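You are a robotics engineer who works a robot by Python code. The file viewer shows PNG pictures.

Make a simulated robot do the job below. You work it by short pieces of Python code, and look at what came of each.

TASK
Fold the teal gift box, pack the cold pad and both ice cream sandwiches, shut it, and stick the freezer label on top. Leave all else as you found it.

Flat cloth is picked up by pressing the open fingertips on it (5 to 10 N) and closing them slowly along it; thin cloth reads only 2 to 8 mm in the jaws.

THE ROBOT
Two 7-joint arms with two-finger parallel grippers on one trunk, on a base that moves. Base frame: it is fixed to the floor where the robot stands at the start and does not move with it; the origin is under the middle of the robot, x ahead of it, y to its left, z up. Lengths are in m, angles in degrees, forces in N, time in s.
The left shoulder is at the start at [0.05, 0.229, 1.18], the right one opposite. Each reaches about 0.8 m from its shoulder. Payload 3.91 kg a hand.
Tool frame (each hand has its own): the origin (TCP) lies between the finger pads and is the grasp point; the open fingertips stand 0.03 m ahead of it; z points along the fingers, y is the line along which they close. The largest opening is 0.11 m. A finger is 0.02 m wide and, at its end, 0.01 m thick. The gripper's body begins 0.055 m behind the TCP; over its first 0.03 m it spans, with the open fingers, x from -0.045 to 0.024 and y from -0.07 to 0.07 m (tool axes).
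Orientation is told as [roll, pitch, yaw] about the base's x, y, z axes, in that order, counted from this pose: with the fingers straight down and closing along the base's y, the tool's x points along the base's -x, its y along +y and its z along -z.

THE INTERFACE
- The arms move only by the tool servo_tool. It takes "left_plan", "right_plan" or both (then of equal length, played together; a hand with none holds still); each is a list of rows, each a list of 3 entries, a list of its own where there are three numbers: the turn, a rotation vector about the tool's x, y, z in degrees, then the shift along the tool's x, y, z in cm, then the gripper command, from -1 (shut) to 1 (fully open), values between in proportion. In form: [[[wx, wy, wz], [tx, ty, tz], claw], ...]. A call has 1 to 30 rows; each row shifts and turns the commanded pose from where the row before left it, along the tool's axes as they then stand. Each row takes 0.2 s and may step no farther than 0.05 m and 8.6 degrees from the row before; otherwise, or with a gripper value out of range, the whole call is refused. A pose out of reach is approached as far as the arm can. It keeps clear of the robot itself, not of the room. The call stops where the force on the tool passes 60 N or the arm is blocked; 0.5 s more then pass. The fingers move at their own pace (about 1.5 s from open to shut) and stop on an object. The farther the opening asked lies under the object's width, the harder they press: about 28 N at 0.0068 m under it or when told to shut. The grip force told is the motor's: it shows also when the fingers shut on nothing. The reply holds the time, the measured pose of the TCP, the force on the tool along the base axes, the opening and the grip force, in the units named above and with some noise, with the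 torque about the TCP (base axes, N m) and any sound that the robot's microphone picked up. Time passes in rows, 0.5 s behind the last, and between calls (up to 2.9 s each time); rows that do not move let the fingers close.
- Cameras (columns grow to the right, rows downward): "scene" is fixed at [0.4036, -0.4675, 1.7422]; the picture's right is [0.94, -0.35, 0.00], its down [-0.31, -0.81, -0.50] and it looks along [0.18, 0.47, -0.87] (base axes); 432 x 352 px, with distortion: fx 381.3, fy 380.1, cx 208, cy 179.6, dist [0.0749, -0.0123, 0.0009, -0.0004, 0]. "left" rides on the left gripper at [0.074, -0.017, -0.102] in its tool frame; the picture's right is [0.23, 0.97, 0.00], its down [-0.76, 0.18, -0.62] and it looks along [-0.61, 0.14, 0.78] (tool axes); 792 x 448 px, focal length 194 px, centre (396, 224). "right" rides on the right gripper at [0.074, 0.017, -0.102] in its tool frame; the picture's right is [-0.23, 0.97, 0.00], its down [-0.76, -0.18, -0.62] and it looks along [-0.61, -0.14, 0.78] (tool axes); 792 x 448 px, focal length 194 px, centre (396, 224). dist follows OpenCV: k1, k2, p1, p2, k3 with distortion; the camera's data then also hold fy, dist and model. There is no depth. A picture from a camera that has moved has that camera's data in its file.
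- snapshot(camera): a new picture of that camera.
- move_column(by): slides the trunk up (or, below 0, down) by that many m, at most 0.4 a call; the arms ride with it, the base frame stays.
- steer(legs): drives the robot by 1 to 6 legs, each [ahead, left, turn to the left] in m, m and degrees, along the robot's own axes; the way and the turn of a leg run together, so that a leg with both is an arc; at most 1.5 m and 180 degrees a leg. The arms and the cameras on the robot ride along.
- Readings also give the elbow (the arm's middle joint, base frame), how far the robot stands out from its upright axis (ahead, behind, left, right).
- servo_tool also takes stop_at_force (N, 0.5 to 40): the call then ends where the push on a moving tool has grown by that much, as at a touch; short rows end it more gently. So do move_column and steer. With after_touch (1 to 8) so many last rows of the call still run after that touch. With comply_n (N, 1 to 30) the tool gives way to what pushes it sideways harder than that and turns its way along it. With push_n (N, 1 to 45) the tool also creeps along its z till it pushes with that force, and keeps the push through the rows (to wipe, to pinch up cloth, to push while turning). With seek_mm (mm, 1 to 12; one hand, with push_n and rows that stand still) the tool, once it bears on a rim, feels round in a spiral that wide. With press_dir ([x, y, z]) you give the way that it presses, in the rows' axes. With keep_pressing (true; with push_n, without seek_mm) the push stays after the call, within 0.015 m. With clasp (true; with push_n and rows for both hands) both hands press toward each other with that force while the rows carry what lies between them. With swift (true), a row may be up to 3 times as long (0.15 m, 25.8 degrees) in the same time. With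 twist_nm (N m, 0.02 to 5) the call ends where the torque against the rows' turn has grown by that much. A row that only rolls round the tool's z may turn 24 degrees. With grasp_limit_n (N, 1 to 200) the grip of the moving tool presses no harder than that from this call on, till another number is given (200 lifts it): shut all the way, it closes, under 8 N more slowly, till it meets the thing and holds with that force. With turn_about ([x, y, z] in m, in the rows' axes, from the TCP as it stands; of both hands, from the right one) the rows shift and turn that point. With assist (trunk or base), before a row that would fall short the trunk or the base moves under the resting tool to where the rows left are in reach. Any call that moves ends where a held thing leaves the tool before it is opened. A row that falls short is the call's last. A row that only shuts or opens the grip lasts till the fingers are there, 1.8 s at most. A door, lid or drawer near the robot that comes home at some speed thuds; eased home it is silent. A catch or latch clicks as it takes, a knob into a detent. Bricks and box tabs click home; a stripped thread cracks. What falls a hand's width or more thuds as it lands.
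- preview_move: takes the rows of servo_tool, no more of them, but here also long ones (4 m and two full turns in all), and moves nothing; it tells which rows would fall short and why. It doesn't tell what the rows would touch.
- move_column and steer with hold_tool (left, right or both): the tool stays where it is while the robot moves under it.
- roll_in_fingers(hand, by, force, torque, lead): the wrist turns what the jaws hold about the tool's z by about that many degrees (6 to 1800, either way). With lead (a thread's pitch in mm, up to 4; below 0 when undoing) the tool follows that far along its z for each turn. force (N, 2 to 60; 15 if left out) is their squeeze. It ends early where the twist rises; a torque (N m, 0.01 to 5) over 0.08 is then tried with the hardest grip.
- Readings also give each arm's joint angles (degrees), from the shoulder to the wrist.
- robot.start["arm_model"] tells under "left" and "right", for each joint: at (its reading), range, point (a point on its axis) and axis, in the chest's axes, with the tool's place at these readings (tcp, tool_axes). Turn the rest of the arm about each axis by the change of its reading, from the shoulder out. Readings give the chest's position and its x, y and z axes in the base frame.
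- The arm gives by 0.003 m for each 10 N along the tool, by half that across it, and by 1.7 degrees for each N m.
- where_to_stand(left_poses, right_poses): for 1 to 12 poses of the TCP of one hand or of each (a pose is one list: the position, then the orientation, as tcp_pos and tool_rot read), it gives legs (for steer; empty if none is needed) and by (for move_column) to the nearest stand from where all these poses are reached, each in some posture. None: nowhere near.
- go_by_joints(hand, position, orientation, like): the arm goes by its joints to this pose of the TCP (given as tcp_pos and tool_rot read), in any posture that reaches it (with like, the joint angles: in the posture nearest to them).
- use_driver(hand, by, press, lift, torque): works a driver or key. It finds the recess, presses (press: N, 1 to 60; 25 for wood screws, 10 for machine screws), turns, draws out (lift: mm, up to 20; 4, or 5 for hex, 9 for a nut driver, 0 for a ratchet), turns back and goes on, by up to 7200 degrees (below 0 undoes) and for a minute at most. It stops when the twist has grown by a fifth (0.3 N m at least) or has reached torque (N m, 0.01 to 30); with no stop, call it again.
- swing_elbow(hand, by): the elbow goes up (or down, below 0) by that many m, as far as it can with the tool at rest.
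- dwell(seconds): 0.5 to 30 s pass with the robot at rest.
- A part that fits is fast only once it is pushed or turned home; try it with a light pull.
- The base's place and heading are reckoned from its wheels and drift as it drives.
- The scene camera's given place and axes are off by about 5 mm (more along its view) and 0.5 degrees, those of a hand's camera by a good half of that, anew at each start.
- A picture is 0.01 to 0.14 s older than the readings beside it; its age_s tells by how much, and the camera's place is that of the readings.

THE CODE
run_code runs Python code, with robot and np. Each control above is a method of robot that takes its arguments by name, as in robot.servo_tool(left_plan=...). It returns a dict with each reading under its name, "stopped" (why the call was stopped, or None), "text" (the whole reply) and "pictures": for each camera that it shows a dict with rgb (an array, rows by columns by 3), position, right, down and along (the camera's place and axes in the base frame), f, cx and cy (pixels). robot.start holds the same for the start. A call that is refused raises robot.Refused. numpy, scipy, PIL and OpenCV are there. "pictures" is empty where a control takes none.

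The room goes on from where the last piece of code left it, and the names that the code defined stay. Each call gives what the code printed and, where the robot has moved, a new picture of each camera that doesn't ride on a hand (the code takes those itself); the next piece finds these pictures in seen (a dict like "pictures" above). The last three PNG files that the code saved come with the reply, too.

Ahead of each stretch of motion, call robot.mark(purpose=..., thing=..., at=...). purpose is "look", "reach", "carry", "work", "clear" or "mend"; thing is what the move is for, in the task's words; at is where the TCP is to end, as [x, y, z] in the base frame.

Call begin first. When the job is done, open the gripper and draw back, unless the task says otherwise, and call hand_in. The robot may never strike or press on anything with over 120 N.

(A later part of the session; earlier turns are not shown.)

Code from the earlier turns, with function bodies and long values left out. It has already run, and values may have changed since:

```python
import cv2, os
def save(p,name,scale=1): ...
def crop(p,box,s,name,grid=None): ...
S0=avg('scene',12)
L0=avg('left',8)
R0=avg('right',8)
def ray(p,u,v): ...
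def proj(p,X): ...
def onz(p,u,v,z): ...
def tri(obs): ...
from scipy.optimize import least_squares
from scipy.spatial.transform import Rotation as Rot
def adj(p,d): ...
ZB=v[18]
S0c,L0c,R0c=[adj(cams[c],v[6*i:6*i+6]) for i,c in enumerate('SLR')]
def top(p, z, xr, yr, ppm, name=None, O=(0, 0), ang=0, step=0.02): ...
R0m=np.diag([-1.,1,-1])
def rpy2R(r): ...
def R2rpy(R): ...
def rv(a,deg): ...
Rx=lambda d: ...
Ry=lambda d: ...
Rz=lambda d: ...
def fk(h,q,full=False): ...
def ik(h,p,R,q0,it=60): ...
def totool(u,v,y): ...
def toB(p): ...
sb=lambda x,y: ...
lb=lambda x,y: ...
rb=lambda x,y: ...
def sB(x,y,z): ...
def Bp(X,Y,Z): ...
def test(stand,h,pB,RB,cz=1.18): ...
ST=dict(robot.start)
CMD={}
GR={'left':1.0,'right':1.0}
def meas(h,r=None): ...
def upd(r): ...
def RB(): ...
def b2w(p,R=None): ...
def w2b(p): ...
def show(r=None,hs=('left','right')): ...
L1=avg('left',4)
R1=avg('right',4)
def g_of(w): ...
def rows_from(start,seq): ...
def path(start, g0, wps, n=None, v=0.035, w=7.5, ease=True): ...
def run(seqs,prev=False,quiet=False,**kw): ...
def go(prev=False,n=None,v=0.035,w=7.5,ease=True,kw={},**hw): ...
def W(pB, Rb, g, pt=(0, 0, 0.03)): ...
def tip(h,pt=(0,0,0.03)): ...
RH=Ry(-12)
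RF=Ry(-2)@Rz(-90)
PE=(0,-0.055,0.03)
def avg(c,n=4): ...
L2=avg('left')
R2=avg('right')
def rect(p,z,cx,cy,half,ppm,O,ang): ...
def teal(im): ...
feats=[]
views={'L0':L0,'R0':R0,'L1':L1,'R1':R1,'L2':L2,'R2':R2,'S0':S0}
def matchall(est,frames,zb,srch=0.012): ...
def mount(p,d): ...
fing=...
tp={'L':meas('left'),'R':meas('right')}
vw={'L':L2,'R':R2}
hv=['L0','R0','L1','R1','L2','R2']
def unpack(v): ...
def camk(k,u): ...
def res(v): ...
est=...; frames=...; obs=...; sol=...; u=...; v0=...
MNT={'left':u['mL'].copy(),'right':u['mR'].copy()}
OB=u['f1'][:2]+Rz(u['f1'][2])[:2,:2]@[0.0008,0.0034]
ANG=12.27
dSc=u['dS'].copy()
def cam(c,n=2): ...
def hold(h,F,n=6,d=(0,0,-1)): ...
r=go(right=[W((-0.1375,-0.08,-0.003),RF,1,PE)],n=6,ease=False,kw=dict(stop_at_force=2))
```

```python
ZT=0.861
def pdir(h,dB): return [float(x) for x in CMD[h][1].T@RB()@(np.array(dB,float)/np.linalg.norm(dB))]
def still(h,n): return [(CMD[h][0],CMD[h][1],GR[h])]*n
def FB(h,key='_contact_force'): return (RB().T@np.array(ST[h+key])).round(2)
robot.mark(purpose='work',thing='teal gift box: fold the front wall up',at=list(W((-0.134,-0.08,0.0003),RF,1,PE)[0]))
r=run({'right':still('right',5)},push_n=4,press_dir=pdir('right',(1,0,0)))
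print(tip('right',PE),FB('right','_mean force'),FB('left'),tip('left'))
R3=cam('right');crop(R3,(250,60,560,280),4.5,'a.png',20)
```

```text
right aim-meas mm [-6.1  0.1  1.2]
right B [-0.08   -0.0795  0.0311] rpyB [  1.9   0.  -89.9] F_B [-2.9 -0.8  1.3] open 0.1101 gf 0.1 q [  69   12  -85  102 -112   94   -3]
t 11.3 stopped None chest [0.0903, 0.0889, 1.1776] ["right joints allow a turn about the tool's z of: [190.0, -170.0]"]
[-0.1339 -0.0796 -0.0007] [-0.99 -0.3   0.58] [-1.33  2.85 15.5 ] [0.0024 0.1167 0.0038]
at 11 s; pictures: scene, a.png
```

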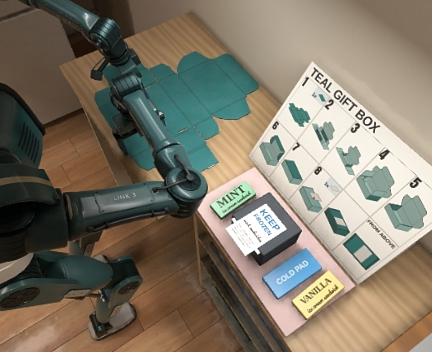

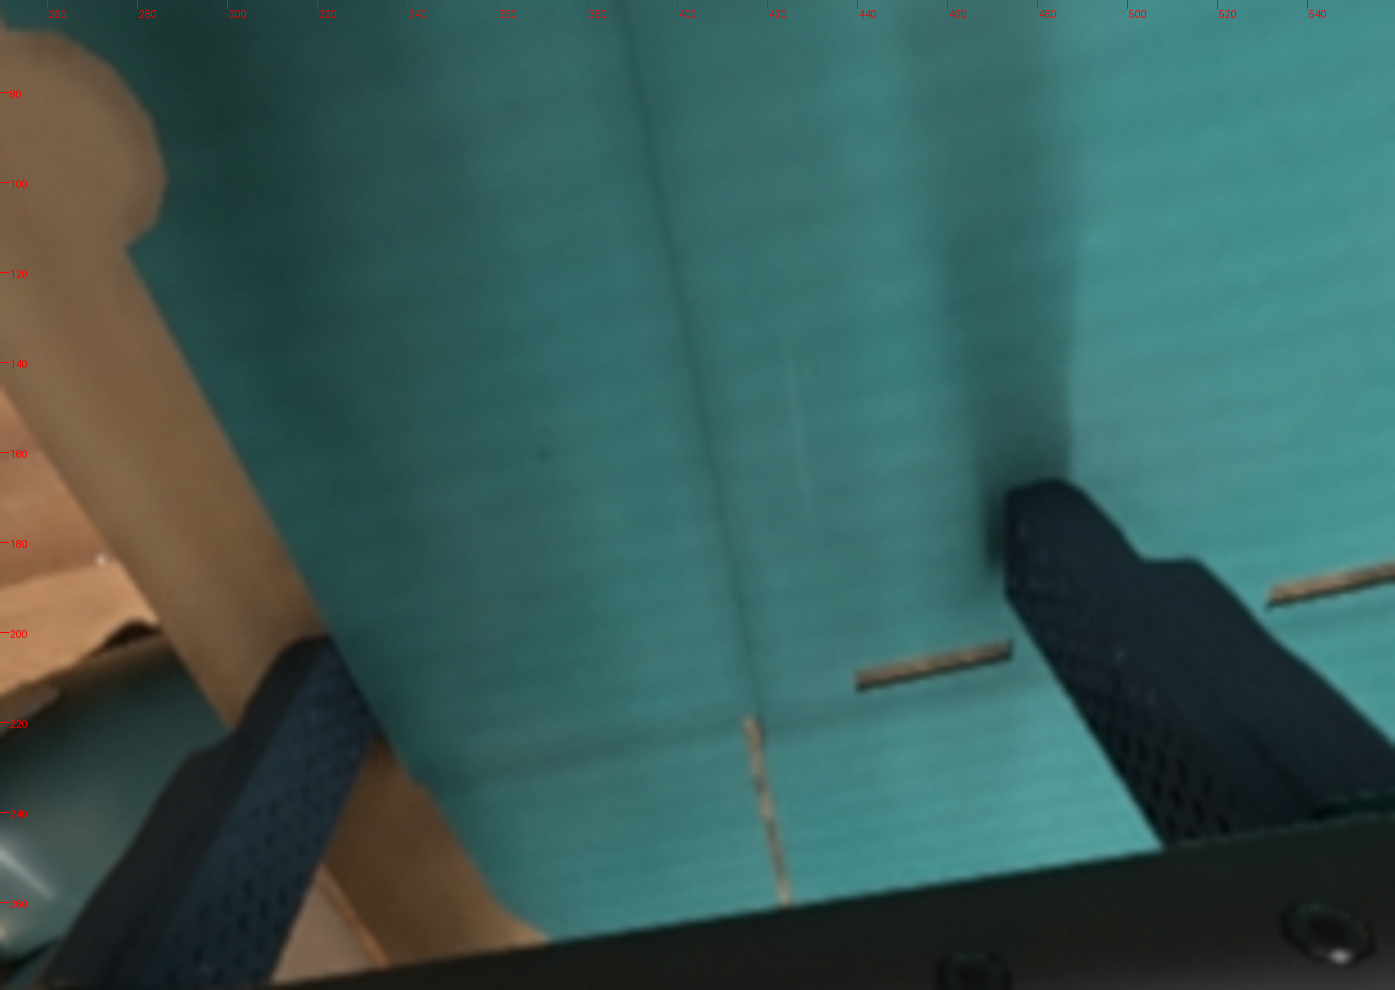

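```python
ZT=0.8605
def ctip(h,pt): return w2b(CMD[h][0]+CMD[h][1]@np.array(pt,float))
def arc(h,pt,hinge,axis,deg,n,turn=0,dr=0,g=None):
    # carry the tool point pt round a hinge (box frame); the tool turns by `turn` about the same axis
    p0=ctip(h,pt);a=np.array(axis,float);a/=np.linalg.norm(a);o=np.array(hinge,float);o=o+a*((p0-o)@a);d=p0-o;r0=np.linalg.norm(d)
    Rb=RB().T@CMD[h][1]@R0m;seq=[]
    for i in range(1,n+1):
        s=i/n;seq.append(W(o+rv(a,deg*s)@d*(1+dr*s/r0),rv(a,turn*s)@Rb,GR[h] if g is None else GR[h]+(g-GR[h])*s,pt))
    return seq,-(rv(a,deg/2)@d)/r0
def polar(h,pt,hinge,out):
    d=tip(h,pt)-hinge;u=d@np.array(out,float);return round(float(np.degrees(np.arctan2(d[2],u))),1),round(float(np.hypot(u,d[2])),4)
HF=np.array([-0.0663,0,0.001])
seq,d=arc('right',PE,HF,(0,1,0),40,6)
robot.mark(purpose='work',thing='teal gift box: fold the front wall up',at=list(seq[-1][0]))
r=run({'right':seq},push_n=4,press_dir=pdir('right',d))
print(polar('right',PE,HF,(-1,0,0)),FB('left'))
R3=cam('right');save(R3,'a.png',2);save(cam('left'),'b.png',2)
```

```text
right aim-meas mm [-5.4 -0.6  1.3]
right B [-0.0595 -0.0789  0.0741] rpyB [  2.1   0.1 -89.9] F_B [ 0.7  0.2 -0.5] open 0.1101 gf 0.0 q [  73   12  -82  100 -108   97   -5]
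t 13.1 stopped None chest [0.0907, 0.089, 1.1776] ["right joints allow a turn about the tool's z of: [180.0, -170.0]"]
(41.2, 0.0625) [-1.37  1.22 16.2 ]
at 13 s; pictures: scene, a.png, b.png
```

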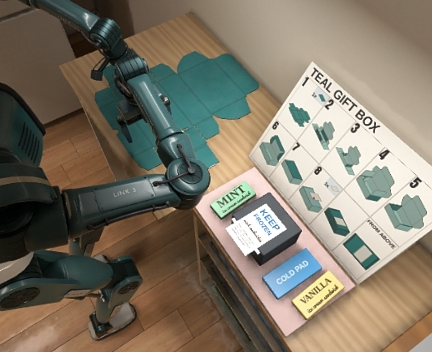

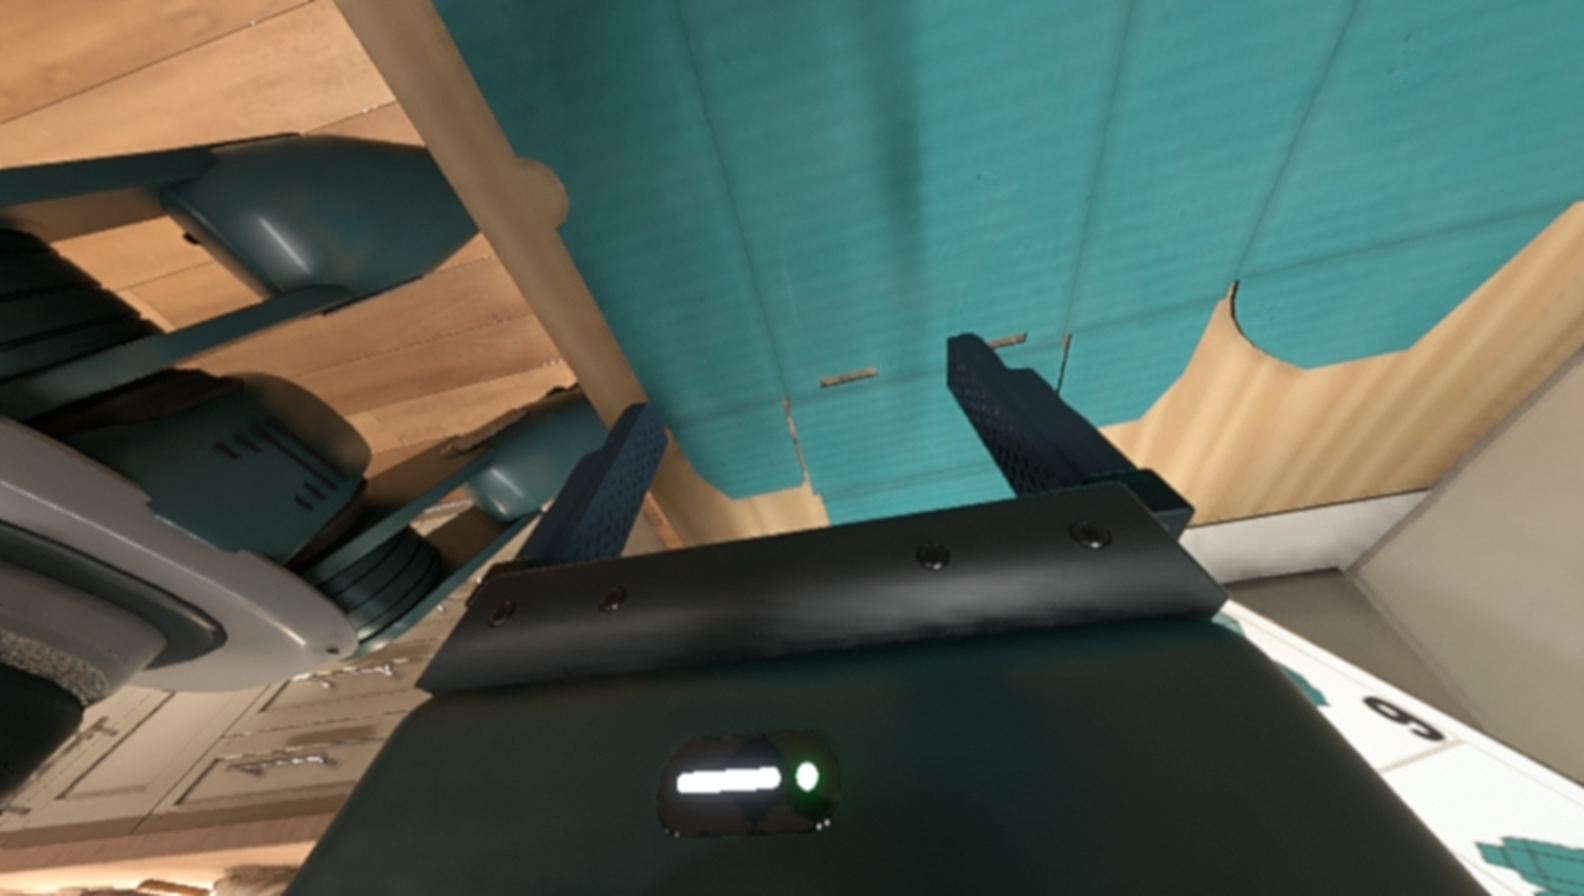

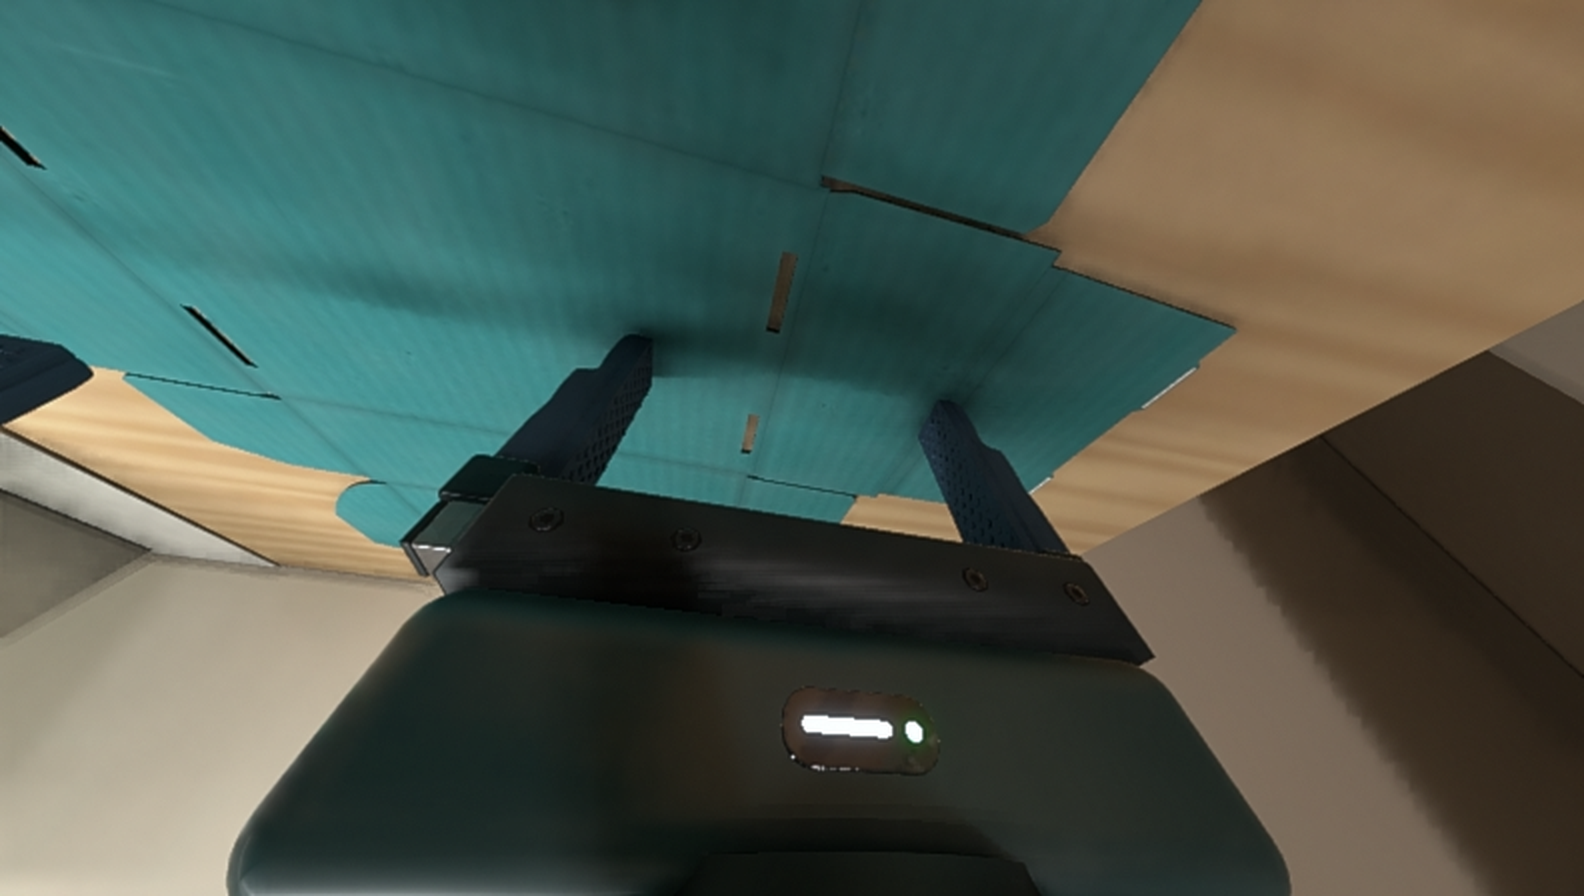

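```python
L3=cam('left')
top(R3,ZT+0.0018,(-0.18,0.16),(-0.22,0.12),3600,'a.png',OB,ANG,step=0.01)
top(L3,ZT+0.0018,(-0.16,0.16),(-0.12,0.28),3600,'b.png',OB,ANG,step=0.01)
print(r['text'])
```

```text
clock: 13.1
left_tcp_pos: [0.4843, 0.3985, 0.8941]
left_tool_rot: [0.0, -12.5, 12.5]
left_contact_force: [-1.6, 0.9, 16.2]
left_still pressing with: 16
left_torque: [-0.08, 0.07, 0.13]
left_opening: 0.1095
left_gripper_force: 0.1
left_joint angles: [82.3, 52.8, -99.5, 112.3, -111.8, 71.7, -115.8]
left_elbow: [0.2394, 0.5974, 1.1487]
right_tcp_pos: [0.4714, 0.1956, 0.9346]
right_tool_rot: [2.1, 0.1, -77.6]
right_contact_force: [0.6, 0.3, -0.5]
right_torque: [-0.03, 0.01, 0.0]
right_opening: 0.1101
right_gripper_force: 0.0
right_joint angles: [73.0, 12.0, -81.6, 99.5, -107.8, 97.0, -5.0]
right_elbow: [0.4891, -0.1058, 1.09]
right joints allow a turn about the tool's z of: [180.0, -170.0]
trunk travel left (down, up): [-0.398, 0.105]
robot x, y, heading: [0.0886, 0.0886, 12.2]
stands out: [0.48, 0.295, 0.528, 0.326]
chest position: [0.0907, 0.089, 1.1776]
chest axes: [[0.9768, 0.2141, 0.0013], [-0.2141, 0.9768, 0.0004], [-0.0012, -0.0007, 1.0]]
at 13 s; pictures: a.png, b.png
```

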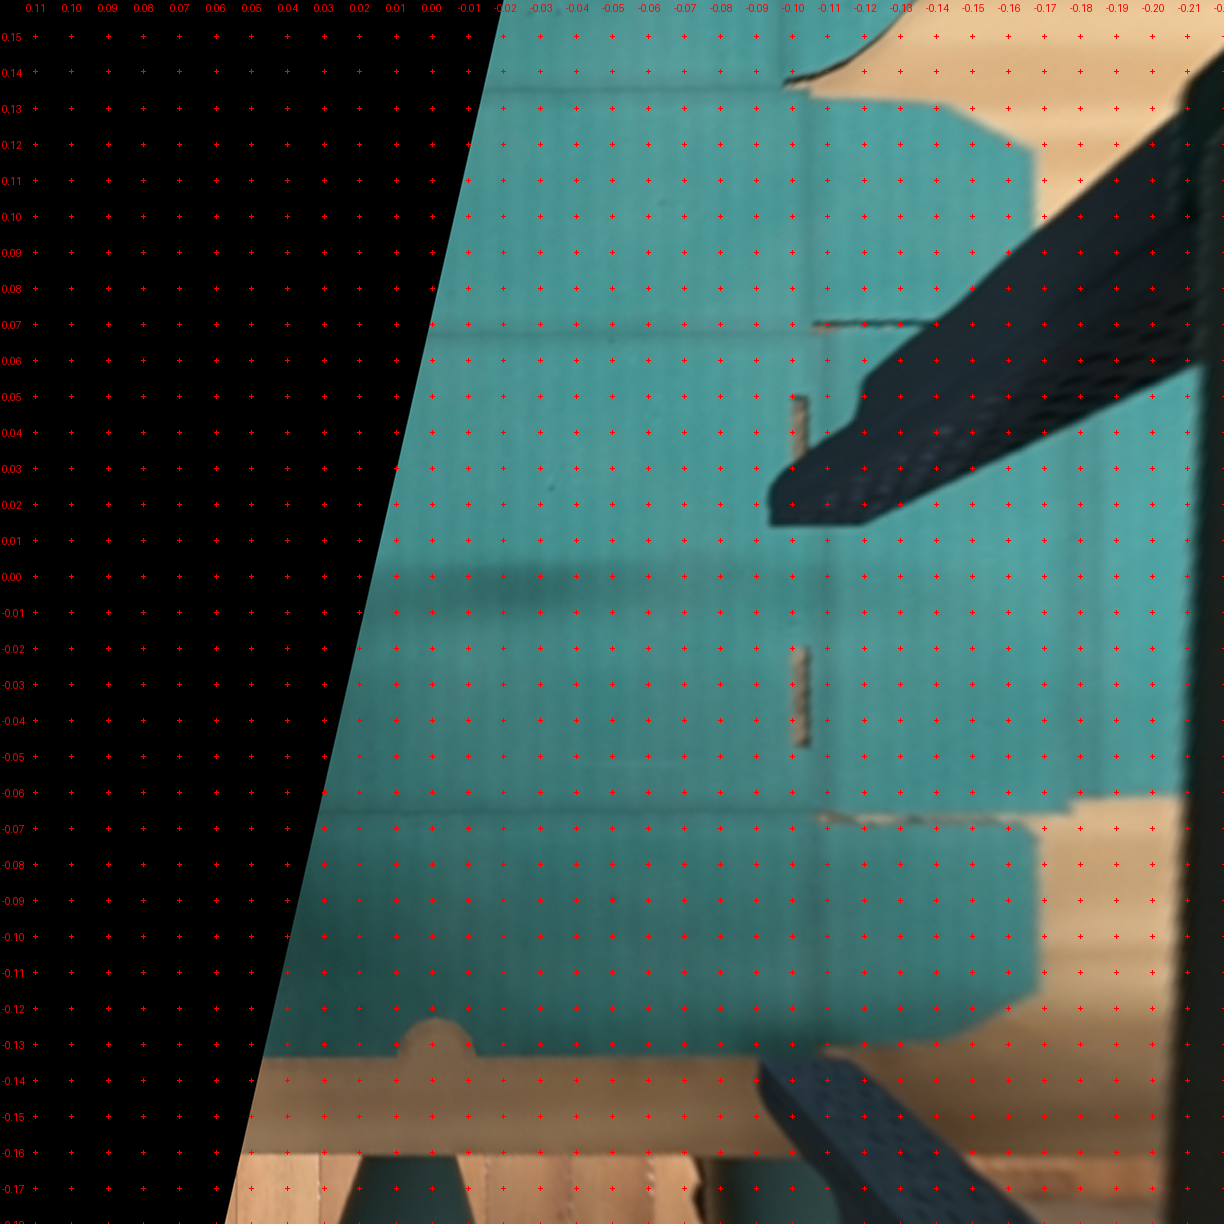

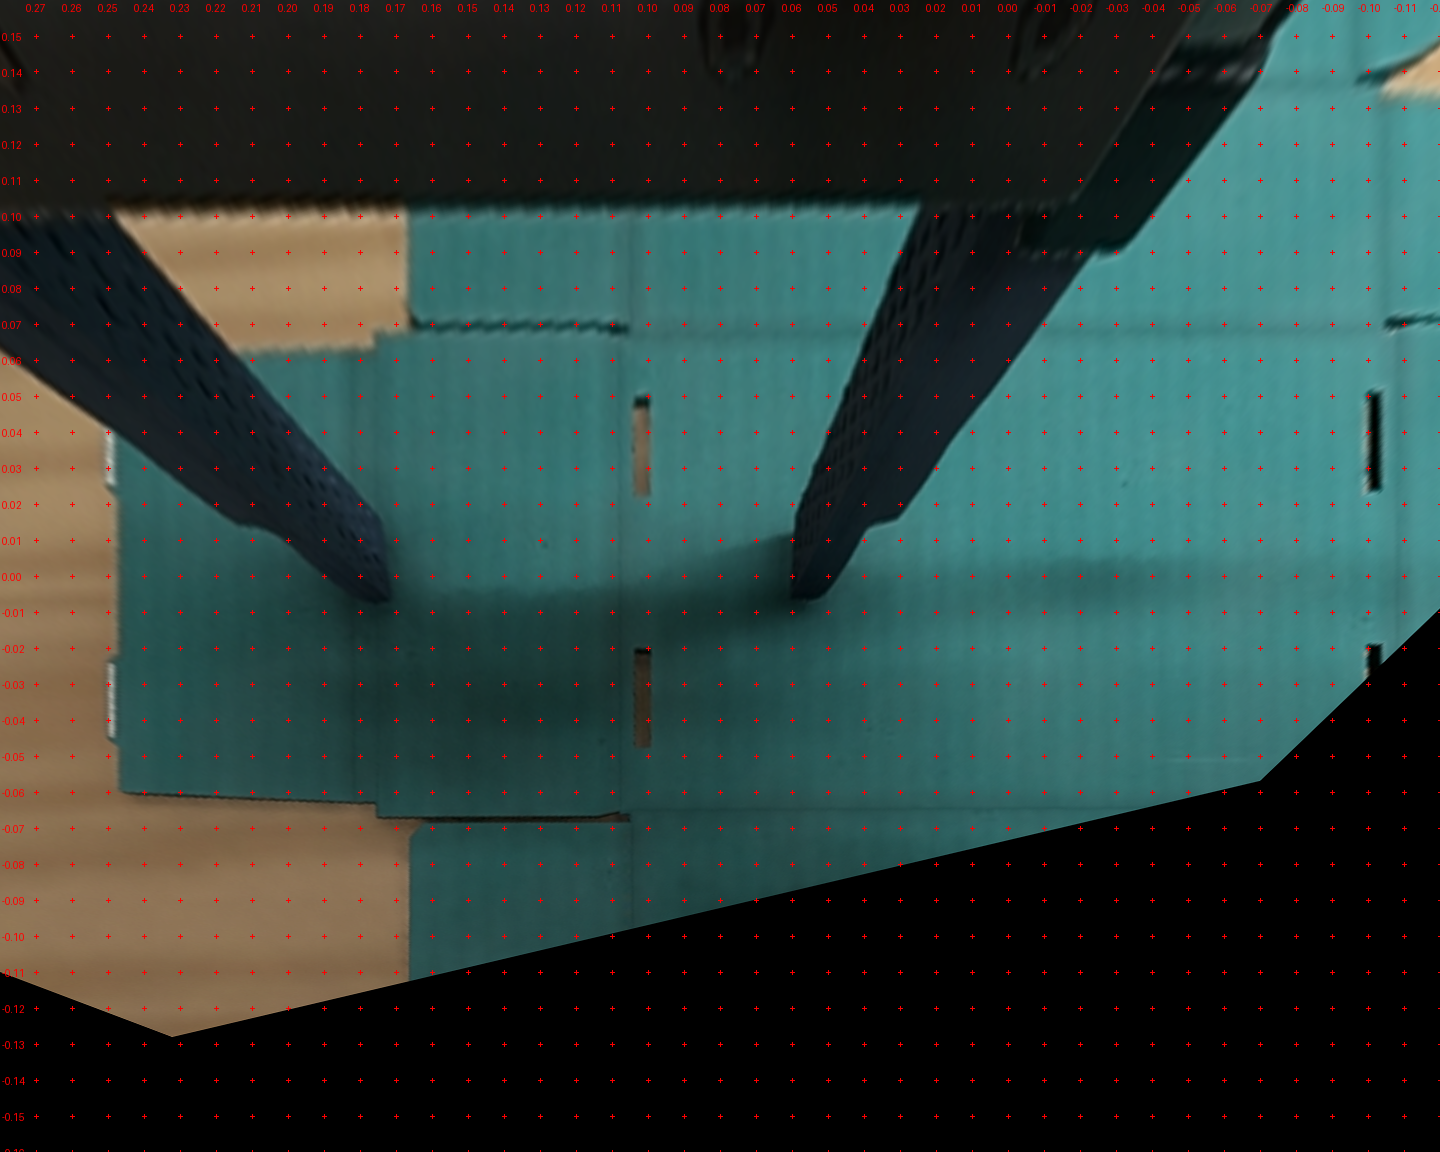

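```python
robot.mark(purpose='mend',thing='teal gift box: front wall edge',at=list(W((-0.136,-0.065,0.0),RF,1,PE)[0]))
go(right=[W((-0.135,-0.07,0.015),RF,1,PE),W((-0.1365,-0.065,0.003),RF,1,PE)],n=4)
r=hold('left',25,3)
r=run({'right':still('right',3)},push_n=3,press_dir=pdir('right',(0,0,-1)));print(tip('right',PE))
```

```text
right aim-meas mm [-3.8  1.   0.1]
right B [-0.0788 -0.066   0.0348] rpyB [  2.1   0.  -89.9] F_B [-0.6  0.1  0.5] open 0.1101 gf 0.0 q [  69   10  -86  100 -112   94   -2]
t 14.8 stopped None chest [0.0908, 0.089, 1.1776] ["right joints allow a turn about the tool's z of: [180.0, -170.0]"]
left aim-meas mm [-0.3  0.3  0.1]
left B [-0.0037  0.1166  0.0335] rpyB [ -0.  -12.6   0.2] F_B [-2.1  3.4 24.9] open 0.1095 gf 0.1 q [  82   53  -99  112 -112   72 -116]
t 15.7 stopped None chest [0.0902, 0.0878, 1.1794] ["left joints allow a turn about the tool's z of: [60.0, -330.0]"]
right aim-meas mm [-1.2  1.7  3.2]
right B [-0.0814 -0.0667  0.0317] rpyB [  2.1   0.  -89.9] F_B [1.  0.3 2.1] open 0.1097 gf 0.0 q [  69   10  -86  100 -112   94   -2]
t 16.6 stopped None chest [0.0903, 0.0878, 1.1794] ["right joints allow a turn about the tool's z of: [190.0, -170.0]"]
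[-0.1352 -0.0668 -0.0003]
at 17 s; pictures: scene
```

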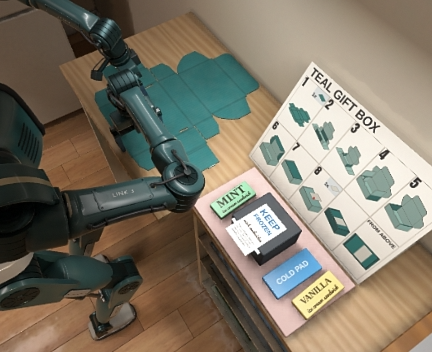

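```python
robot.mark(purpose='work',thing='teal gift box: fold the front wall up',at=list(W((-0.133,-0.066,0.012),RF,1,PE)[0]))
r=run({'right':still('right',5)},push_n=7,press_dir=pdir('right',(1,0,0)));print(tip('right',PE))
seq,d=arc('right',PE,HF,(0,1,0),10,6)
r=run({'right':seq+[seq[-1]]*2},push_n=7,press_dir=pdir('right',d))
print(polar('right',PE,HF,(-1,0,0)),tip('right',PE),FB('right','_mean force'),FB('left'))
R3=cam('right');top(R3,ZT+0.0018,(-0.18,0.16),(-0.22,0.12),3600,'a.png',OB,ANG,step=0.01)
```

```text
right aim-meas mm [-3.5 -1.1 -0.8]
right B [-0.0779 -0.0656  0.0325] rpyB [  1.5   0.  -89.7] F_B [-6.5 -1.3  1.2] open 0.11 gf 0.1 q [  69   10  -86   99 -112   94   -3]
t 17.9 stopped None chest [0.0898, 0.0877, 1.1793] ["right joints allow a turn about the tool's z of: [190.0, -170.0]"]
[-0.1321 -0.0659  0.0011]
right aim-meas mm [-1.9  1.8  3.5]
right B [-0.075  -0.0674  0.0404] rpyB [  1.8  -0.3 -89.6] F_B [-6.1 -2.5 -2.9] open 0.11 gf 0.5 q [  70   10  -85   99 -111   94   -3]
t 19.6 stopped None chest [0.0902, 0.0876, 1.1793] ["right joints allow a turn about the tool's z of: [190.0, -170.0]"]
(7.0, 0.0632) [-0.129  -0.0679  0.0087] [-5.11 -2.34 -2.38] [-1.3   2.02 25.  ]
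at 20 s; pictures: scene, a.png
```

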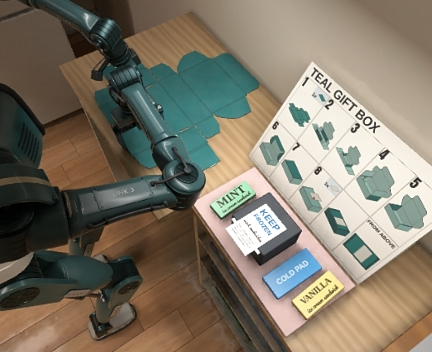

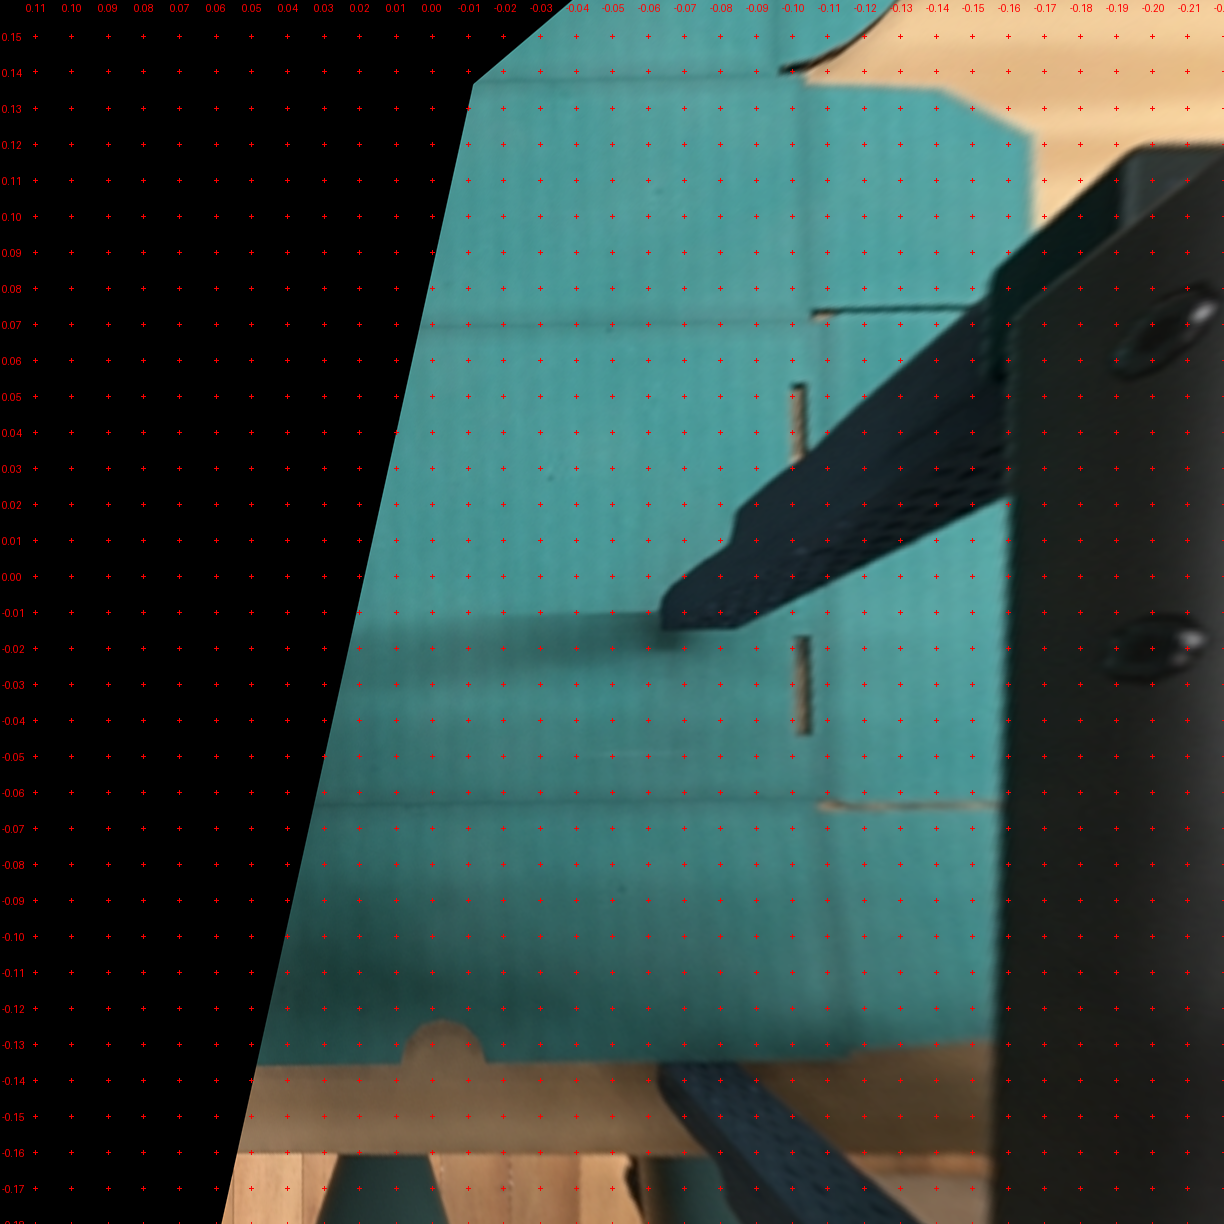

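```python
def tang(h,pt,hinge,out,key='_mean force'):
    th=np.radians(polar(h,pt,hinge,out)[0]);F=FB(h,key);o=np.array(out,float);e=o*np.cos(th)+[0,0,np.sin(th)];t=-o*np.sin(th)+[0,0,np.cos(th)]
    return 'radial %.2f tangential %.2f'%(F@e,-F@t)
HF=np.array([-0.0622,0,0.001])
seq,d=arc('right',PE,HF,(0,1,0),22,8)
robot.mark(purpose='work',thing='teal gift box: fold the front wall up',at=list(seq[-1][0]))
r=run({'right':seq+[seq[-1]]*2},push_n=9,press_dir=pdir('right',d))
print(polar('right',PE,HF,(-1,0,0)),tip('right',PE),FB('right','_mean force'),tang('right',PE,HF,(-1,0,0)),FB('left'))
R3=cam('right');save(R3,'a.png',2)
```

```text
right aim-meas mm [-3.5  1.6  0.6]
right B [-0.0638 -0.069   0.0643] rpyB [  1.4  -0.5 -89.4] F_B [-8.9 -3.6 -0.3] open 0.11 gf 0.7 q [  72   10  -83   98 -108   96   -5]
t 21.9 stopped None chest [0.0902, 0.0874, 1.1793] ["right joints allow a turn about the tool's z of: [180.0, -170.0]"]
(29.8, 0.0643) [-0.118  -0.0698  0.033 ] [-8.22 -3.94 -0.34] radial 6.96 tangential 4.38 [ 1.67  2.5  23.9 ]
at 22 s; pictures: scene, a.png
```

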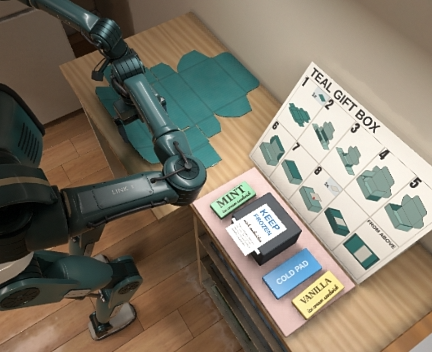

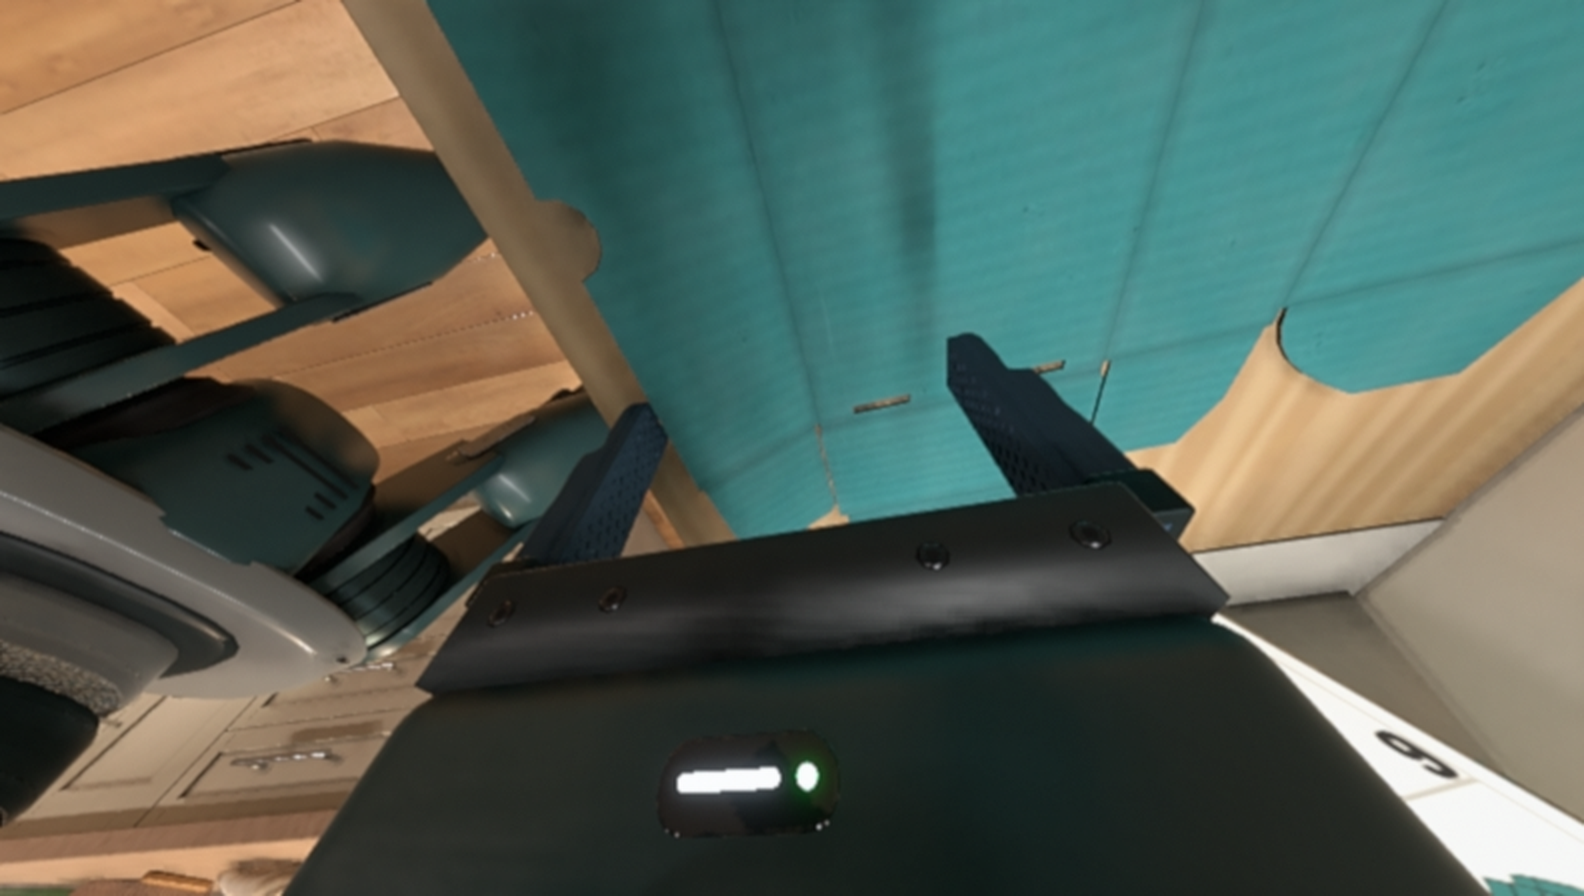

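```python
def slots(p,O=None,a=None,srch=0.012,zt=0.0018,show_=True):
    O=OB if O is None else O;a=ANG if a is None else a;ppm=4000;out={}
    T=np.zeros((161,81),np.float32);T[80-54:80+55,40-8:40+9]=1;T=cv2.GaussianBlur(T,(0,0),2.5)
    for f in [(-0.0348,0.101),(0.0348,0.101),(-0.0348,-0.101),(0.0348,-0.101)]:
        n=int((0.02+srch)*ppm);im=rect(p,ZT+zt,*f,0.02+srch,ppm,O,a);c=cv2.GaussianBlur(im[...,1]+im[...,2]-2*im[...,0],(0,0),1.5)
        m=cv2.matchTemplate(-c,T,cv2.TM_CCOEFF_NORMED);_,mx,_,loc=cv2.minMaxLoc(m)
        if mx>0.7: out[f]=(np.array([f[0]-(loc[1]+80-n)/ppm,f[1]-(loc[0]+40-n)/ppm]),round(mx,2))
    if show_: print({k:((1000*(x[0]-k)).round(1).tolist(),x[1]) for k,x in out.items()})
    return out
def fitframe(*sl):
    A=np.array([k for s in sl for k in s]);Bm=np.array([s[k][0] for s in sl for k in s])
    a0=A-A.mean(0);b0=Bm-Bm.mean(0);th=np.degrees(np.arctan2((a0[:,0]*b0[:,1]-a0[:,1]*b0[:,0]).sum(),(a0*b0).sum()))
    t=Bm.mean(0)-Rz(th)[:2,:2]@A.mean(0);print('shift mm',(1000*t).round(1),'turn',round(th,2));return OB+Rz(ANG)[:2,:2]@t,ANG+th
L3=cam('left');OB0,ANG0=OB.copy(),ANG
print(fitframe(slots(L3),slots(R3)))
top(R3,ZT+0.0018,(-0.18,0.16),(-0.22,0.12),3000,'a.png',OB,ANG,step=0.01)
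crop(R3,(290,170,370,250),10,'b.png',10)
```

```text
{(-0.0348, 0.101): ([3.8, -0.8], 0.96), (0.0348, 0.101): ([4.0, 1.0], 0.96), (-0.0348, -0.101): ([-8.8, -19.5], 1.0), (0.0348, -0.101): ([10.3, -1.8], 0.96)}
{(-0.0348, -0.101): ([6.7, -2.0], 0.95)}
shift mm [ 3.1 -4.6] turn 0.32
(array([0.5167, 0.2815]), np.float64(12.585762503968954))
at 22 s; pictures: a.png, b.png
```

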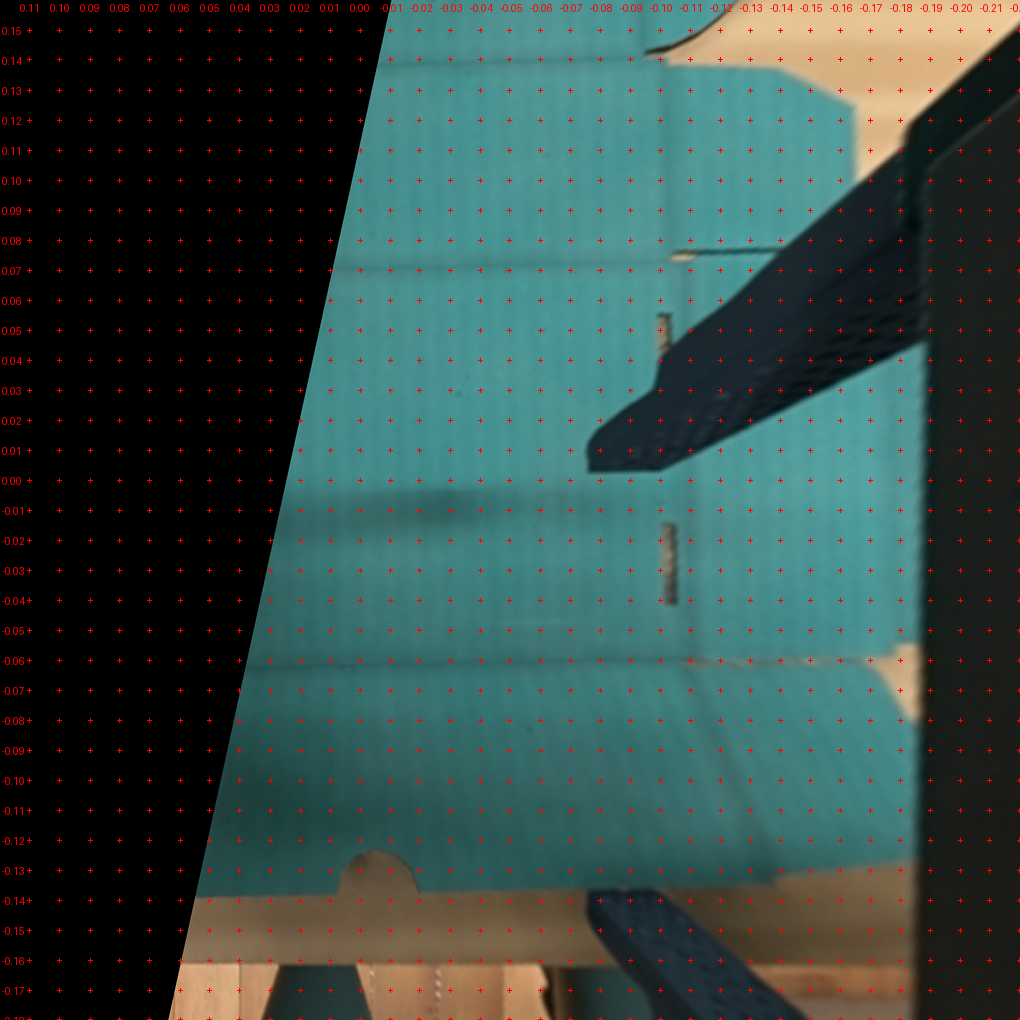

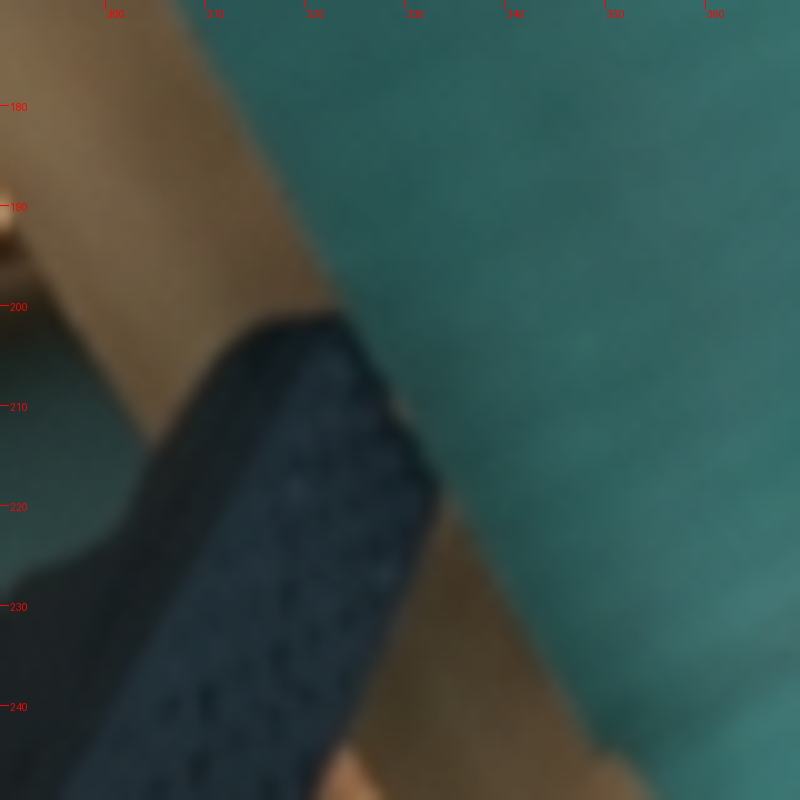

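```python
HF=np.array([-0.0603,0,0.001])
def shifted(seq,dB):
    n=len(seq);return [(p+RB()@np.array(dB,float)*min(1,(i+1)/min(n,3)),R,g) for i,(p,R,g) in enumerate(seq)]
robot.mark(purpose='work',thing='teal gift box: fold the front wall up',at=list(W((-0.06,-0.07,0.067),RF,1,PE)[0]))
for k in range(2):
    seq,d=arc('right',PE,HF,(0,1,0),30,7)
    seq=shifted(seq,(0,np.clip(FB('right')[1]*0.0003,-0.0012,0.0012),0))
    r=run({'right':seq+[seq[-1]]*2},push_n=10,press_dir=pdir('right',d))
    print(polar('right',PE,HF,(-1,0,0)),tip('right',PE),FB('right','_mean force'),tang('right',PE,HF,(-1,0,0)),FB('left'))
    if np.linalg.norm(FB('right'))<4: break
R3=cam('right');save(R3,'a.png',2);save(cam('left'),'b.png',2)
```

```text
right aim-meas mm [-2.3 -3.  -0. ]
right B [-0.0378 -0.0671  0.0889] rpyB [  1.1   0.  -89.9] F_B [-7.   0.3  3.7] open 0.11 gf 0.2 q [  75    9  -80   93 -105   98   -9]
t 23.9 stopped None chest [0.0899, 0.0875, 1.1793] ["right joints allow a turn about the tool's z of: [190.0, -160.0]"]
(60.7, 0.0652) [-0.0922 -0.0672  0.0578] [-6.83 -0.01  3.41] radial 6.32 tangential 4.29 [ 1.53 -0.03 25.  ]
right aim-meas mm [-3.2  1.1 10.2]
right B [-0.0019 -0.0681  0.087 ] rpyB [  1.4   0.  -90.1] F_B [-2.9  0.3  2.6] open 0.11 gf 0.0 q [  76    7  -80   84 -106   96  -15]
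t 26.1 stopped None chest [0.0902, 0.0876, 1.1793] ["right joints allow a turn about the tool's z of: [190.0, -150.0]"]
(94.4, 0.0548) [-0.0561 -0.068   0.0557] [-3.49  0.73  3.9 ] radial 3.62 tangential 3.78 [ 0.65  1.09 24.8 ]
at 26 s; pictures: scene, a.png, b.png
```

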